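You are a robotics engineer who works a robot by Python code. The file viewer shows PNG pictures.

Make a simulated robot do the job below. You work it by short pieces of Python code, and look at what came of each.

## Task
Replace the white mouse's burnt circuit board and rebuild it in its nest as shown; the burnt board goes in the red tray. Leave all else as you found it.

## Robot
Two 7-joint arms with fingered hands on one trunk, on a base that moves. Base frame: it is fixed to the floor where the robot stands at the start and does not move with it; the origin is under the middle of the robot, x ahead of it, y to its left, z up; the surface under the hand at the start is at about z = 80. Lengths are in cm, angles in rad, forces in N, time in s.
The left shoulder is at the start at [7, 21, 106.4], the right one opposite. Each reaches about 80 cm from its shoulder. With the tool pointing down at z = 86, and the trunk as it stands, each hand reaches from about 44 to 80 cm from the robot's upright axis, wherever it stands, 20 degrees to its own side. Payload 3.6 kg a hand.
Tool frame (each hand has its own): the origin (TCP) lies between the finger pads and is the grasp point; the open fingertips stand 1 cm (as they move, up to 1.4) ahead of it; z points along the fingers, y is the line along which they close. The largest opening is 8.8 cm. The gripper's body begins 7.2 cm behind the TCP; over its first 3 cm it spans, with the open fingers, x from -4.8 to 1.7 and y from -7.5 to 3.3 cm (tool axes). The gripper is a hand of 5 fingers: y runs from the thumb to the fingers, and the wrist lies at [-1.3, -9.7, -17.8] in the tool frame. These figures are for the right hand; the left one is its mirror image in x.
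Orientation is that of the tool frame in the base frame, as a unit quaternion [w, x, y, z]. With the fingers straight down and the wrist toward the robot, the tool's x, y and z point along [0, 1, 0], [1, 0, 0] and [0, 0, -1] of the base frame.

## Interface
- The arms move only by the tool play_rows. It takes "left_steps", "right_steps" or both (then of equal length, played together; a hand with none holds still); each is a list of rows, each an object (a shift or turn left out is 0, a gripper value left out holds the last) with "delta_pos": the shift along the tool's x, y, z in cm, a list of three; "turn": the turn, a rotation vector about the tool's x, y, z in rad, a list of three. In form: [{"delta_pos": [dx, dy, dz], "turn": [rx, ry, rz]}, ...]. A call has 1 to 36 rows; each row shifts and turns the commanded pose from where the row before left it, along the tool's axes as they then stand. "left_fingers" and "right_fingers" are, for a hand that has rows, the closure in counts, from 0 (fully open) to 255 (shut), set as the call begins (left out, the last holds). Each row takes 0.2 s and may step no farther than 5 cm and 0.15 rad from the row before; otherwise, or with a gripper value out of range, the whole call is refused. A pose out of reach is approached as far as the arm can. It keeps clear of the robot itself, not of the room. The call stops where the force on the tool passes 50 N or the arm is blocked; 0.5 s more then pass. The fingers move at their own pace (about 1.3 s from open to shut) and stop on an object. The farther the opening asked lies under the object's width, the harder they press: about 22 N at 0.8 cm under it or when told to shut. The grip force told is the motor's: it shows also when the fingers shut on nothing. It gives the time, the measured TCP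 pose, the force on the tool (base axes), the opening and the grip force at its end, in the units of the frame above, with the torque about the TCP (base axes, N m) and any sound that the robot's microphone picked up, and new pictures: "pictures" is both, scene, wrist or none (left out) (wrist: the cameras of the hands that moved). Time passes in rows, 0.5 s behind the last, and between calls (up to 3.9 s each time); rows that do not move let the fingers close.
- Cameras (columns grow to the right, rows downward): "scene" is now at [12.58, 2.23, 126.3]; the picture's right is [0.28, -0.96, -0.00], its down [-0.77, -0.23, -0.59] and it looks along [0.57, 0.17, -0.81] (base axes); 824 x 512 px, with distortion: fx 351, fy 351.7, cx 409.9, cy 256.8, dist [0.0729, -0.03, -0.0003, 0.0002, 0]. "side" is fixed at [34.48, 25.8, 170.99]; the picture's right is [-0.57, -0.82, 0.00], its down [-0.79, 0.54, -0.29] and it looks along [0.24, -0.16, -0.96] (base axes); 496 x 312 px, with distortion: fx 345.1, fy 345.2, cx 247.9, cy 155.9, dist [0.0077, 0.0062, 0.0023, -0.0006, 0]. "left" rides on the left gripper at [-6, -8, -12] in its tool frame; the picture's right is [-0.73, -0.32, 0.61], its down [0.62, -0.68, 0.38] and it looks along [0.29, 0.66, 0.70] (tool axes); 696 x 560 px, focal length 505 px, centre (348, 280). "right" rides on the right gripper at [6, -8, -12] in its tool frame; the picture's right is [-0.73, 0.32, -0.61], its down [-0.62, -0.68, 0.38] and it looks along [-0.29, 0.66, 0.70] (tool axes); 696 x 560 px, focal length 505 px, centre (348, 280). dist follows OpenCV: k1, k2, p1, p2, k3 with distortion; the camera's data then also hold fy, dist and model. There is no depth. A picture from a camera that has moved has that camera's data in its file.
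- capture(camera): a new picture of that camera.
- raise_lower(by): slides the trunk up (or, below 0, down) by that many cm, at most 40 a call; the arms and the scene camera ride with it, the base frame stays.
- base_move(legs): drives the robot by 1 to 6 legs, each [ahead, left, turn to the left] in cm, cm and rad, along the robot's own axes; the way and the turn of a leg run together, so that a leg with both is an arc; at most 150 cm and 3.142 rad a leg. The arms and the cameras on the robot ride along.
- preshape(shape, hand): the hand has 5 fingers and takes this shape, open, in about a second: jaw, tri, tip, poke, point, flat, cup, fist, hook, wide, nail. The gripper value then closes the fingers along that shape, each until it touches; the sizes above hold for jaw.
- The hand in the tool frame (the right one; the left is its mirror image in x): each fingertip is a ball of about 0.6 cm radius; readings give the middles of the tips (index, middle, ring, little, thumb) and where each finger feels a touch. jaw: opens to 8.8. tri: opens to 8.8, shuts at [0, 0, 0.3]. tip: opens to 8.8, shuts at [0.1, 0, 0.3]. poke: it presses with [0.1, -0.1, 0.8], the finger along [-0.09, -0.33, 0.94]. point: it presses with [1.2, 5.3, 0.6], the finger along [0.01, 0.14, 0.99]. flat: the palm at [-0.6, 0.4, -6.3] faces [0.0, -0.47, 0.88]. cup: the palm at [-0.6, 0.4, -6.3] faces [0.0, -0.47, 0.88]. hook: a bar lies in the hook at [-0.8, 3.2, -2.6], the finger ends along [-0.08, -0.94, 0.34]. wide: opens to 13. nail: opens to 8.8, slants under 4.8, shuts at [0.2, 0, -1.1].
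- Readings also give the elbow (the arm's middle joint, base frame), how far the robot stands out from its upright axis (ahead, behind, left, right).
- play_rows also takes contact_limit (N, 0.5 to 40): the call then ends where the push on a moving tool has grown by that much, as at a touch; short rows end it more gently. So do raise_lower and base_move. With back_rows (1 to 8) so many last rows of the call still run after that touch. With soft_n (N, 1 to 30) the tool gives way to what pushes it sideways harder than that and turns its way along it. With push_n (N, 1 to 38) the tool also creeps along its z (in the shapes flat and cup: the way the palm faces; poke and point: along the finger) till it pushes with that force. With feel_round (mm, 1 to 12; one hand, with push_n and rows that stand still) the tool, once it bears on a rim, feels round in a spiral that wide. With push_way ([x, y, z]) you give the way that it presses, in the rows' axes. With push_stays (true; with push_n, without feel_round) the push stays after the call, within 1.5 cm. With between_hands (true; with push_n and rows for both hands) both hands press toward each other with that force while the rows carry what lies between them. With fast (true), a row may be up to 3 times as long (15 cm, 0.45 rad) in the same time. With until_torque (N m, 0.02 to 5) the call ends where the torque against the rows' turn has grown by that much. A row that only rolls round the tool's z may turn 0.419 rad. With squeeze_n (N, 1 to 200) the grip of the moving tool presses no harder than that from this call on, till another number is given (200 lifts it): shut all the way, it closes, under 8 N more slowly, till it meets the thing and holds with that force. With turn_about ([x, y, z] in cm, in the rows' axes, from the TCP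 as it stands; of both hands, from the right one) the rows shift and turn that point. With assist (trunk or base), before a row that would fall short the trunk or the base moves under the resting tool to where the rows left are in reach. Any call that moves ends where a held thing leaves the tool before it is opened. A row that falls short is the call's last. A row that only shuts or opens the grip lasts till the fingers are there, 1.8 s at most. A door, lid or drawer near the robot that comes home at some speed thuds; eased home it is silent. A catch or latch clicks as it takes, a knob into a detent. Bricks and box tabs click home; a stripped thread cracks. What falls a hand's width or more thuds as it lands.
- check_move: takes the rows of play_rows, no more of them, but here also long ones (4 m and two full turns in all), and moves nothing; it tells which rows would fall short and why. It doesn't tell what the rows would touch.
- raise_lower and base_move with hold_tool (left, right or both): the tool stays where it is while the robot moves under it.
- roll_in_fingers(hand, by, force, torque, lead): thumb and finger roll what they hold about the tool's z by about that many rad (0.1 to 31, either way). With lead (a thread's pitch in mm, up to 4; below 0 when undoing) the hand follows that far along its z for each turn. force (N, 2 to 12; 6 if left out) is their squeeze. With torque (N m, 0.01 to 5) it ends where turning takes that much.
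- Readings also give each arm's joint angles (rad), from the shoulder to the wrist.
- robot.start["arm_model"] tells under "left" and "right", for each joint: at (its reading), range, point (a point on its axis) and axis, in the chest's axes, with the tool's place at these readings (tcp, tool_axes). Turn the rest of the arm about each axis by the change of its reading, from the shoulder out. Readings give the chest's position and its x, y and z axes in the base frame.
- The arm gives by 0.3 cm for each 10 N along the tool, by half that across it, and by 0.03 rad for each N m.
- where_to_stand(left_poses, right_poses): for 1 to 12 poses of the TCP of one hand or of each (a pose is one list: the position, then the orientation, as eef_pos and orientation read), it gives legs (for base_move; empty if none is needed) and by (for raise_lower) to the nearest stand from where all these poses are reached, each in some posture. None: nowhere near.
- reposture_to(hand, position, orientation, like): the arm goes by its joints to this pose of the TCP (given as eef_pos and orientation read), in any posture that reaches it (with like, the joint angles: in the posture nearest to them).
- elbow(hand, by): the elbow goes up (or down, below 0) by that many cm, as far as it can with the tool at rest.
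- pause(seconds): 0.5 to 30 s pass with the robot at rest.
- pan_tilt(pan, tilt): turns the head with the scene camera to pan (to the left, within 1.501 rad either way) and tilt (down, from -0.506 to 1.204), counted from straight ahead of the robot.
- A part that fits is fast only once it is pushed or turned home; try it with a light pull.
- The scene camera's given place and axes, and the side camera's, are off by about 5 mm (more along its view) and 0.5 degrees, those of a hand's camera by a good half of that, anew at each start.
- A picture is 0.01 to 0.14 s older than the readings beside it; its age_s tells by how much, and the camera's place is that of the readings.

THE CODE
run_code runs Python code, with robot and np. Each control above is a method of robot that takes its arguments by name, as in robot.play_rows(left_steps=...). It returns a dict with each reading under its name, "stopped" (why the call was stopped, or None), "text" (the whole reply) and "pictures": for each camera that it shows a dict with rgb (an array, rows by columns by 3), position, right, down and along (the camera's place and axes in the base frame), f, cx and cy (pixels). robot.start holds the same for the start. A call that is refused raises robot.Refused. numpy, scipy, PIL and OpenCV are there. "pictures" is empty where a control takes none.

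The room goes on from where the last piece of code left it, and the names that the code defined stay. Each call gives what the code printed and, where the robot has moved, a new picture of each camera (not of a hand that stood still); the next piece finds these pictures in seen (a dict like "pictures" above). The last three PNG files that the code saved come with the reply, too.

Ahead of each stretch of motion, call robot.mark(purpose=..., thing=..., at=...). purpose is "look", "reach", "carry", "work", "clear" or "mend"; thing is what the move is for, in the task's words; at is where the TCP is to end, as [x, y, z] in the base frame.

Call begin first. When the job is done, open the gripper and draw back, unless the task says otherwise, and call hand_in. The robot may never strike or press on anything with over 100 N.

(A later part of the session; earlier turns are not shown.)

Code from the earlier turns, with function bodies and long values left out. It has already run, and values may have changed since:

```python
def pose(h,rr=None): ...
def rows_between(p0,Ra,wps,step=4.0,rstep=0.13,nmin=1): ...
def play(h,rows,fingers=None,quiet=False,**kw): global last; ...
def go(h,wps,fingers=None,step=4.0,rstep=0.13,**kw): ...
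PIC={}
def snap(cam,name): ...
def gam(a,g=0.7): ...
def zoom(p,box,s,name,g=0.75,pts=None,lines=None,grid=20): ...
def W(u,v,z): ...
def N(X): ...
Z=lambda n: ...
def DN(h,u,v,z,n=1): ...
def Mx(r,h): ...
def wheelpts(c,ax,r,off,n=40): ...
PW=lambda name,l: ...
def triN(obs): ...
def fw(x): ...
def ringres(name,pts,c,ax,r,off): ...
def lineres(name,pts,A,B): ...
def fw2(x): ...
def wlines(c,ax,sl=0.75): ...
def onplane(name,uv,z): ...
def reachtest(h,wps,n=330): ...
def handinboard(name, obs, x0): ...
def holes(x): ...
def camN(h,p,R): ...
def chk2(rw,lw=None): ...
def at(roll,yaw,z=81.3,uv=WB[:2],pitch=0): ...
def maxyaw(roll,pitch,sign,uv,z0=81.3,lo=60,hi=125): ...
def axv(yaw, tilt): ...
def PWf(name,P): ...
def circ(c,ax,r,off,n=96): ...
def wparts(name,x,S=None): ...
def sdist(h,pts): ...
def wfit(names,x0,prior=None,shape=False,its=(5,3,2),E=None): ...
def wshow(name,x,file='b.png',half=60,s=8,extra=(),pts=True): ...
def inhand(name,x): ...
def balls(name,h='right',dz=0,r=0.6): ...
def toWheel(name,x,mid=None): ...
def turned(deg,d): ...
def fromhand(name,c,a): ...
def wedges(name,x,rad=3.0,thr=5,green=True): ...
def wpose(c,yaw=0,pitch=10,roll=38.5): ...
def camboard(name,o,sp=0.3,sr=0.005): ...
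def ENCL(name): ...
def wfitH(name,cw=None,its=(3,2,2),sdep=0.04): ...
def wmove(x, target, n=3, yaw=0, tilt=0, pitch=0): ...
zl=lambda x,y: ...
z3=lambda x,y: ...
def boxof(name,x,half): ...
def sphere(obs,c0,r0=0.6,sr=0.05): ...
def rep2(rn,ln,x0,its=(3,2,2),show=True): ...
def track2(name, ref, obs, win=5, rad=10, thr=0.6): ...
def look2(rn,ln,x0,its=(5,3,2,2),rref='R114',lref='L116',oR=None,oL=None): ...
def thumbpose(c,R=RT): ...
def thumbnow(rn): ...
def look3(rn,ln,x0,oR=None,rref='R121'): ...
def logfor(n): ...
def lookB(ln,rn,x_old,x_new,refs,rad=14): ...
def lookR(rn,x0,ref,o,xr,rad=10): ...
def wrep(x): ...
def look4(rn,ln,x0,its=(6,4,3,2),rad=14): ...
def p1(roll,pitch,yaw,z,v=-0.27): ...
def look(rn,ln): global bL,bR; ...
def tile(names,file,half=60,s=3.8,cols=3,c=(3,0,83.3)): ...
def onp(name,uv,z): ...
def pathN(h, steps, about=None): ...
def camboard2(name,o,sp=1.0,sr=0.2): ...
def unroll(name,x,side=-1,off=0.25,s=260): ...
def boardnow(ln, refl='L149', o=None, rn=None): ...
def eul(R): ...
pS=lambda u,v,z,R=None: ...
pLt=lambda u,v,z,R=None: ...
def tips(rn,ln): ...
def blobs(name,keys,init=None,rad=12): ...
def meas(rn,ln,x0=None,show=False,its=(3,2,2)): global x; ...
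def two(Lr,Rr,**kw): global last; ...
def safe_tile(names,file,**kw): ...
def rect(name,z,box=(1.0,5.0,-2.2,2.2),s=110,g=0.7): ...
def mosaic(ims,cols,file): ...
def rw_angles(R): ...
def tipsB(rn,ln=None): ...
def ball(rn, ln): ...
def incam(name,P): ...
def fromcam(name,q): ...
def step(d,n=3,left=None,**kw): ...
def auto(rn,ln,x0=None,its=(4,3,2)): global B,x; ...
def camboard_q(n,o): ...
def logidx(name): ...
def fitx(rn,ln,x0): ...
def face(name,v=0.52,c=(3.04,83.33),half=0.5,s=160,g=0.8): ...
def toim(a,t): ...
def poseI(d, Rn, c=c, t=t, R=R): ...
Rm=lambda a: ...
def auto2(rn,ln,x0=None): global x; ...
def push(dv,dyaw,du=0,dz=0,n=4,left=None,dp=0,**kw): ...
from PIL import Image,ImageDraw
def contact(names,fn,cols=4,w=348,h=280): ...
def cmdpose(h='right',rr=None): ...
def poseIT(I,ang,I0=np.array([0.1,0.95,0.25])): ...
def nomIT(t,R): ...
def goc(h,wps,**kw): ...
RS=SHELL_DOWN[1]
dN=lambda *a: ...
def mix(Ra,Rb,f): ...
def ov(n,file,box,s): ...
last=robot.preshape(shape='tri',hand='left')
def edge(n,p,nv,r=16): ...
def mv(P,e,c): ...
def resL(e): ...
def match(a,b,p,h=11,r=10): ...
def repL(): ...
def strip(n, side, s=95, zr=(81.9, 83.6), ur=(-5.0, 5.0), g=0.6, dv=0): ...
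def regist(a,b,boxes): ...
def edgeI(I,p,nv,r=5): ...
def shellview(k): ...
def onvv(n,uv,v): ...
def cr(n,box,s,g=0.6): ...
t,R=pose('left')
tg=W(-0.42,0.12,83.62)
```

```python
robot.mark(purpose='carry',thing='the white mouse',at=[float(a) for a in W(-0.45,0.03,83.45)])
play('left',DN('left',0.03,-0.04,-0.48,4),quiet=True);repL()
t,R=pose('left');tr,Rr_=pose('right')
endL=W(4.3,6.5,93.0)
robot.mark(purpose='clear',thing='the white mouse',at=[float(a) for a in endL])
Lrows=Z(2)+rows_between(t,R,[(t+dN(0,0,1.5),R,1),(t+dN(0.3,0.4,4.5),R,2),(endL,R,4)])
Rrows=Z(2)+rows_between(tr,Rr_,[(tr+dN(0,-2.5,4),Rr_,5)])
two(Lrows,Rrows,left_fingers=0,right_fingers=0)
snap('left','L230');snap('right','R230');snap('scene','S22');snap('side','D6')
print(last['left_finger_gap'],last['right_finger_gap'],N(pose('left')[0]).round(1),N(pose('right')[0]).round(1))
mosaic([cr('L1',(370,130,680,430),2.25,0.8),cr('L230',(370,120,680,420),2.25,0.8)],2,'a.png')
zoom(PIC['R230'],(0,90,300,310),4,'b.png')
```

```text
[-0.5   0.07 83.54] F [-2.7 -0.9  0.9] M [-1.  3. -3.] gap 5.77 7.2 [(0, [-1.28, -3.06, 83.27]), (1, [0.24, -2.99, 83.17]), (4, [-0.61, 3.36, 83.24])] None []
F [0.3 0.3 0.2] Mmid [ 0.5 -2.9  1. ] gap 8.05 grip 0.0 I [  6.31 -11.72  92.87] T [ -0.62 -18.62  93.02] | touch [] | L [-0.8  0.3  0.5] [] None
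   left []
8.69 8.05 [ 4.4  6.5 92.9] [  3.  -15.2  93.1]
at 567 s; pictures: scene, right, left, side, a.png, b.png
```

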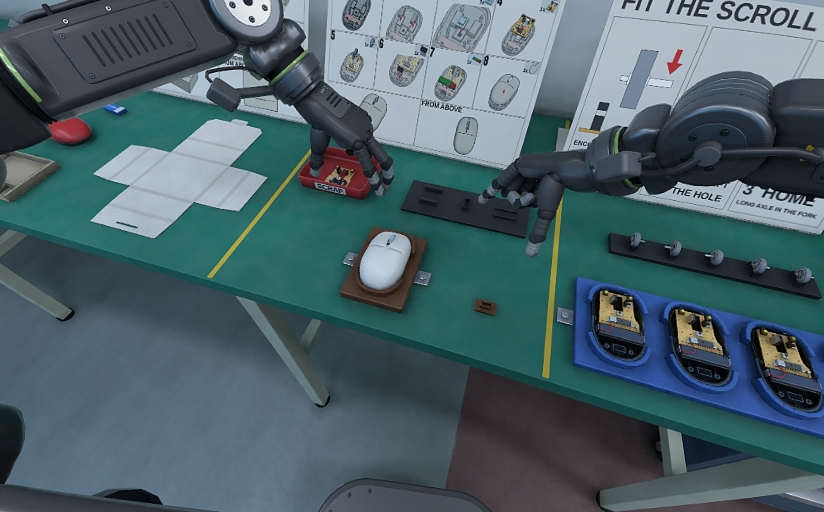

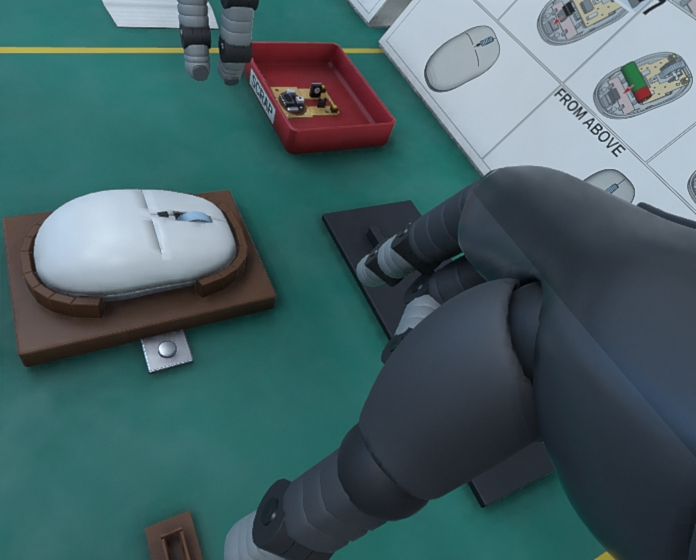

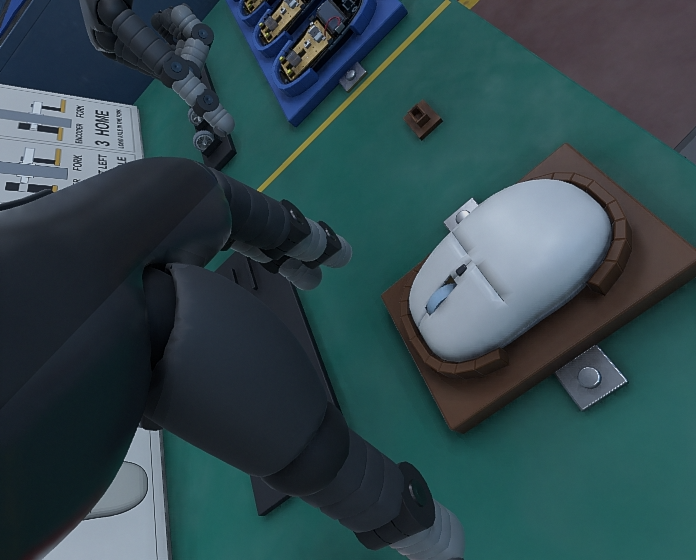

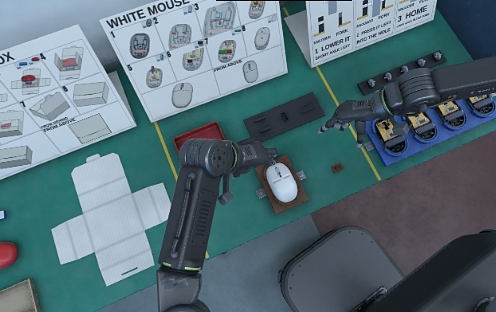

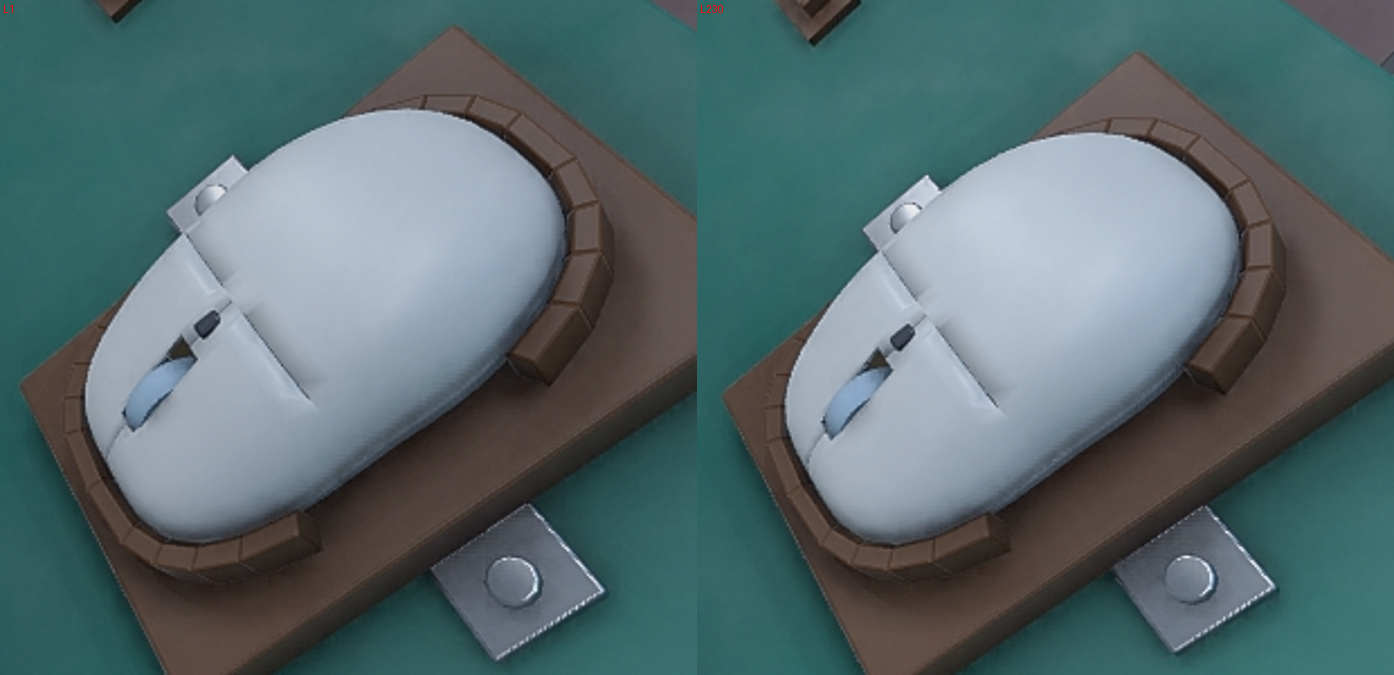

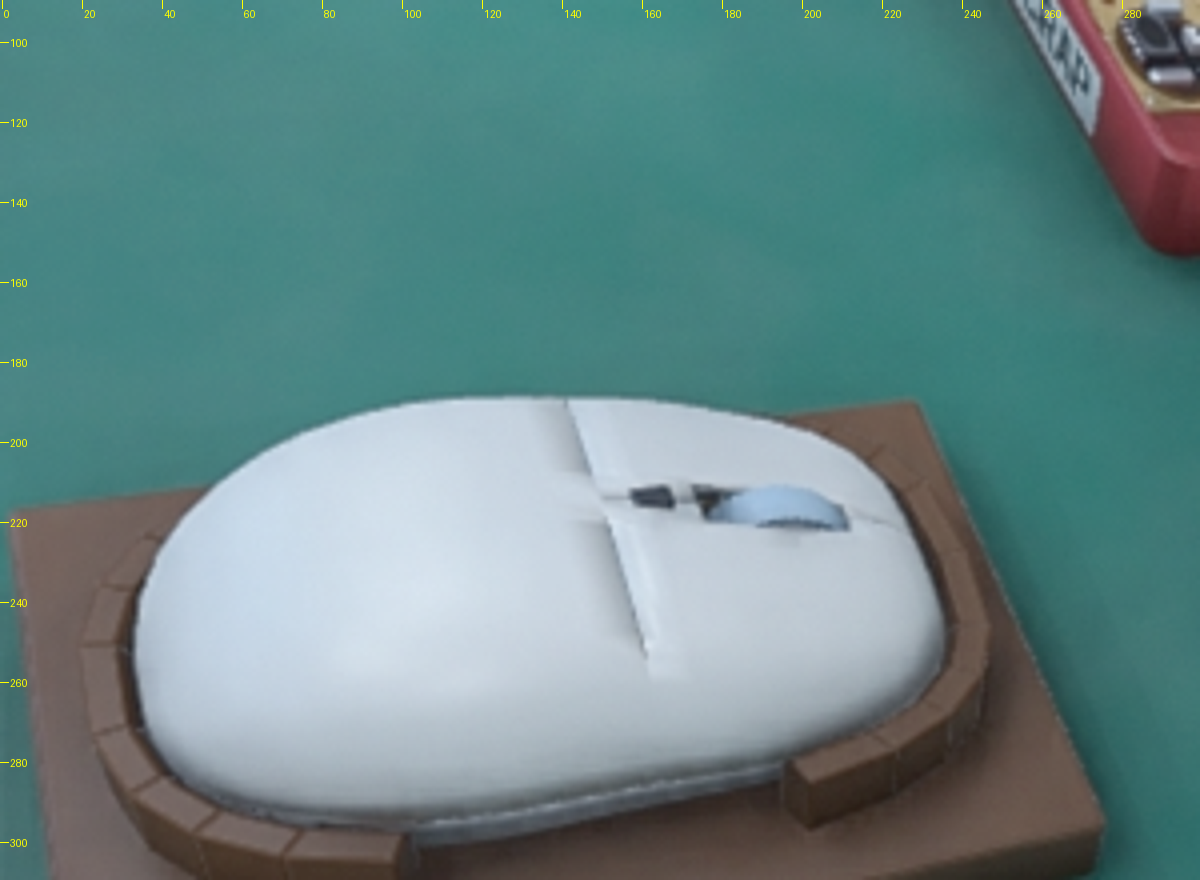

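```python
mosaic([cr('L1',(405,255,485,335),8,0.8),cr('L230',(408,251,483,326),8.533,0.8)],2,'a.png')
mosaic([cr('D0',(0,0,496,312),1.4,0.85),cr('D6',(0,0,496,312),1.4,0.85)],2,'b.png')
mosaic([cr('S0',(0,0,824,512),1.2,0.85),cr('S22',(0,0,824,512),1.2,0.85)],1,'c.png')
print(last['text'][-420:])
```

```text
5.11, -43.86, 115.75]
left joints allow a turn about the tool's z of: [0.524, -3.316]
right joints allow a turn about the tool's z of: [2.269, -0.175]
trunk travel left (down, up): [-59.7, 34.3]
robot x, y, heading: [0.19, -0.09, -0.001]
stands out: [58.5, 26.7, 47.7, 51.2]
chest position: [0.25, -0.02, 105.75]
chest axes: [[1.0, 0.0, -0.0029], [0.0, 1.0, 0.0001], [0.0029, -0.0001, 1.0]]
head pan, tilt: [0.122, 0.92]
at 567 s; pictures: a.png, b.png, c.png
```

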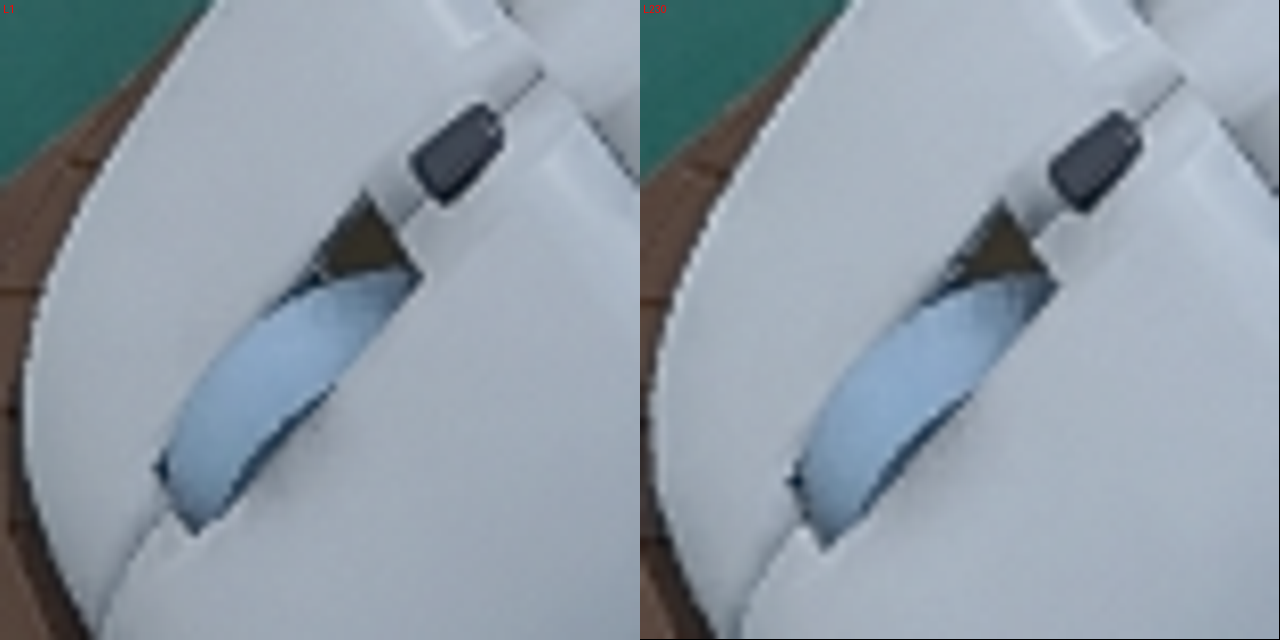

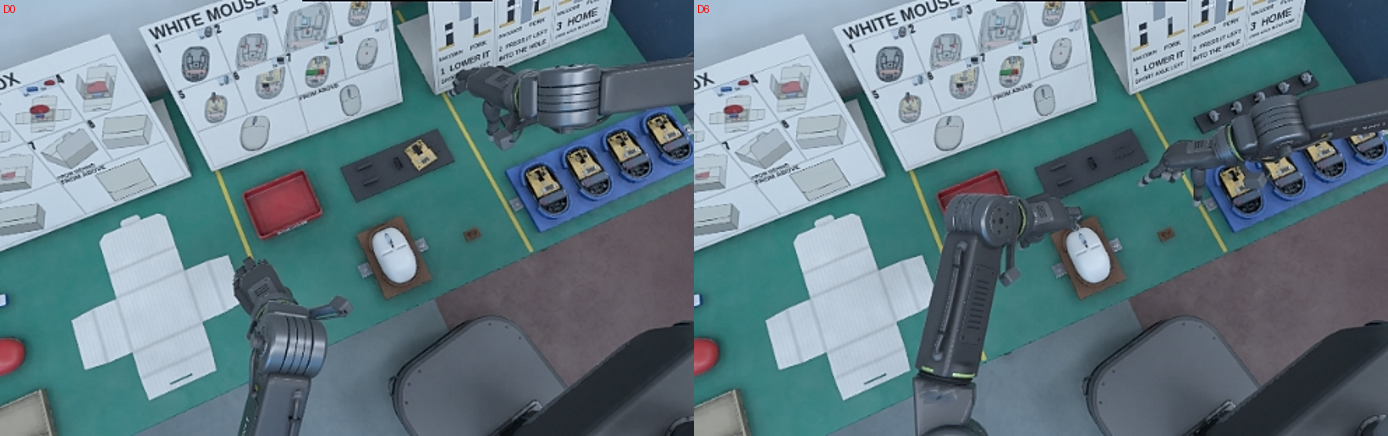

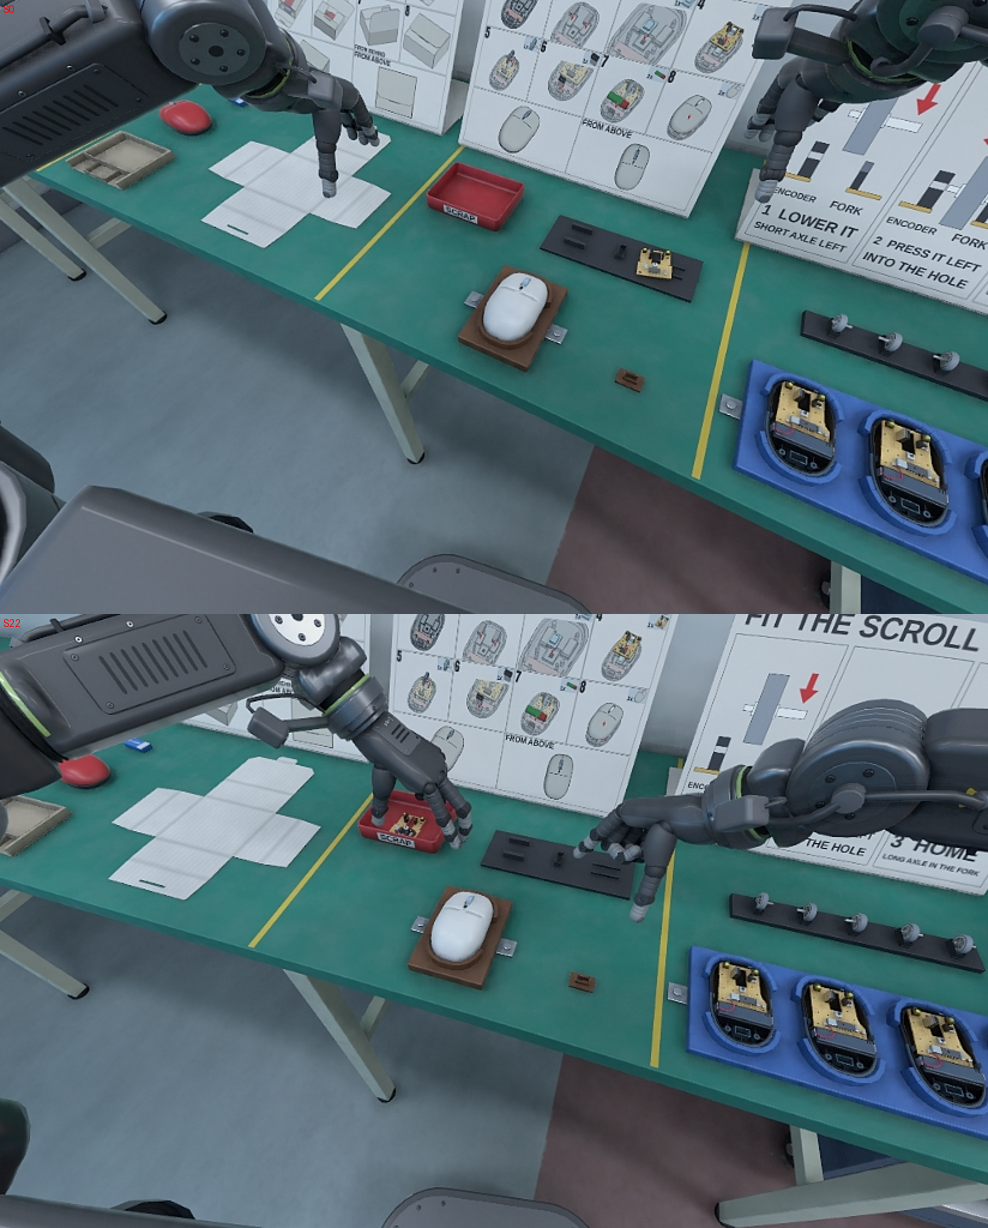

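Request:
hand_in()

```text
Handed in.
```

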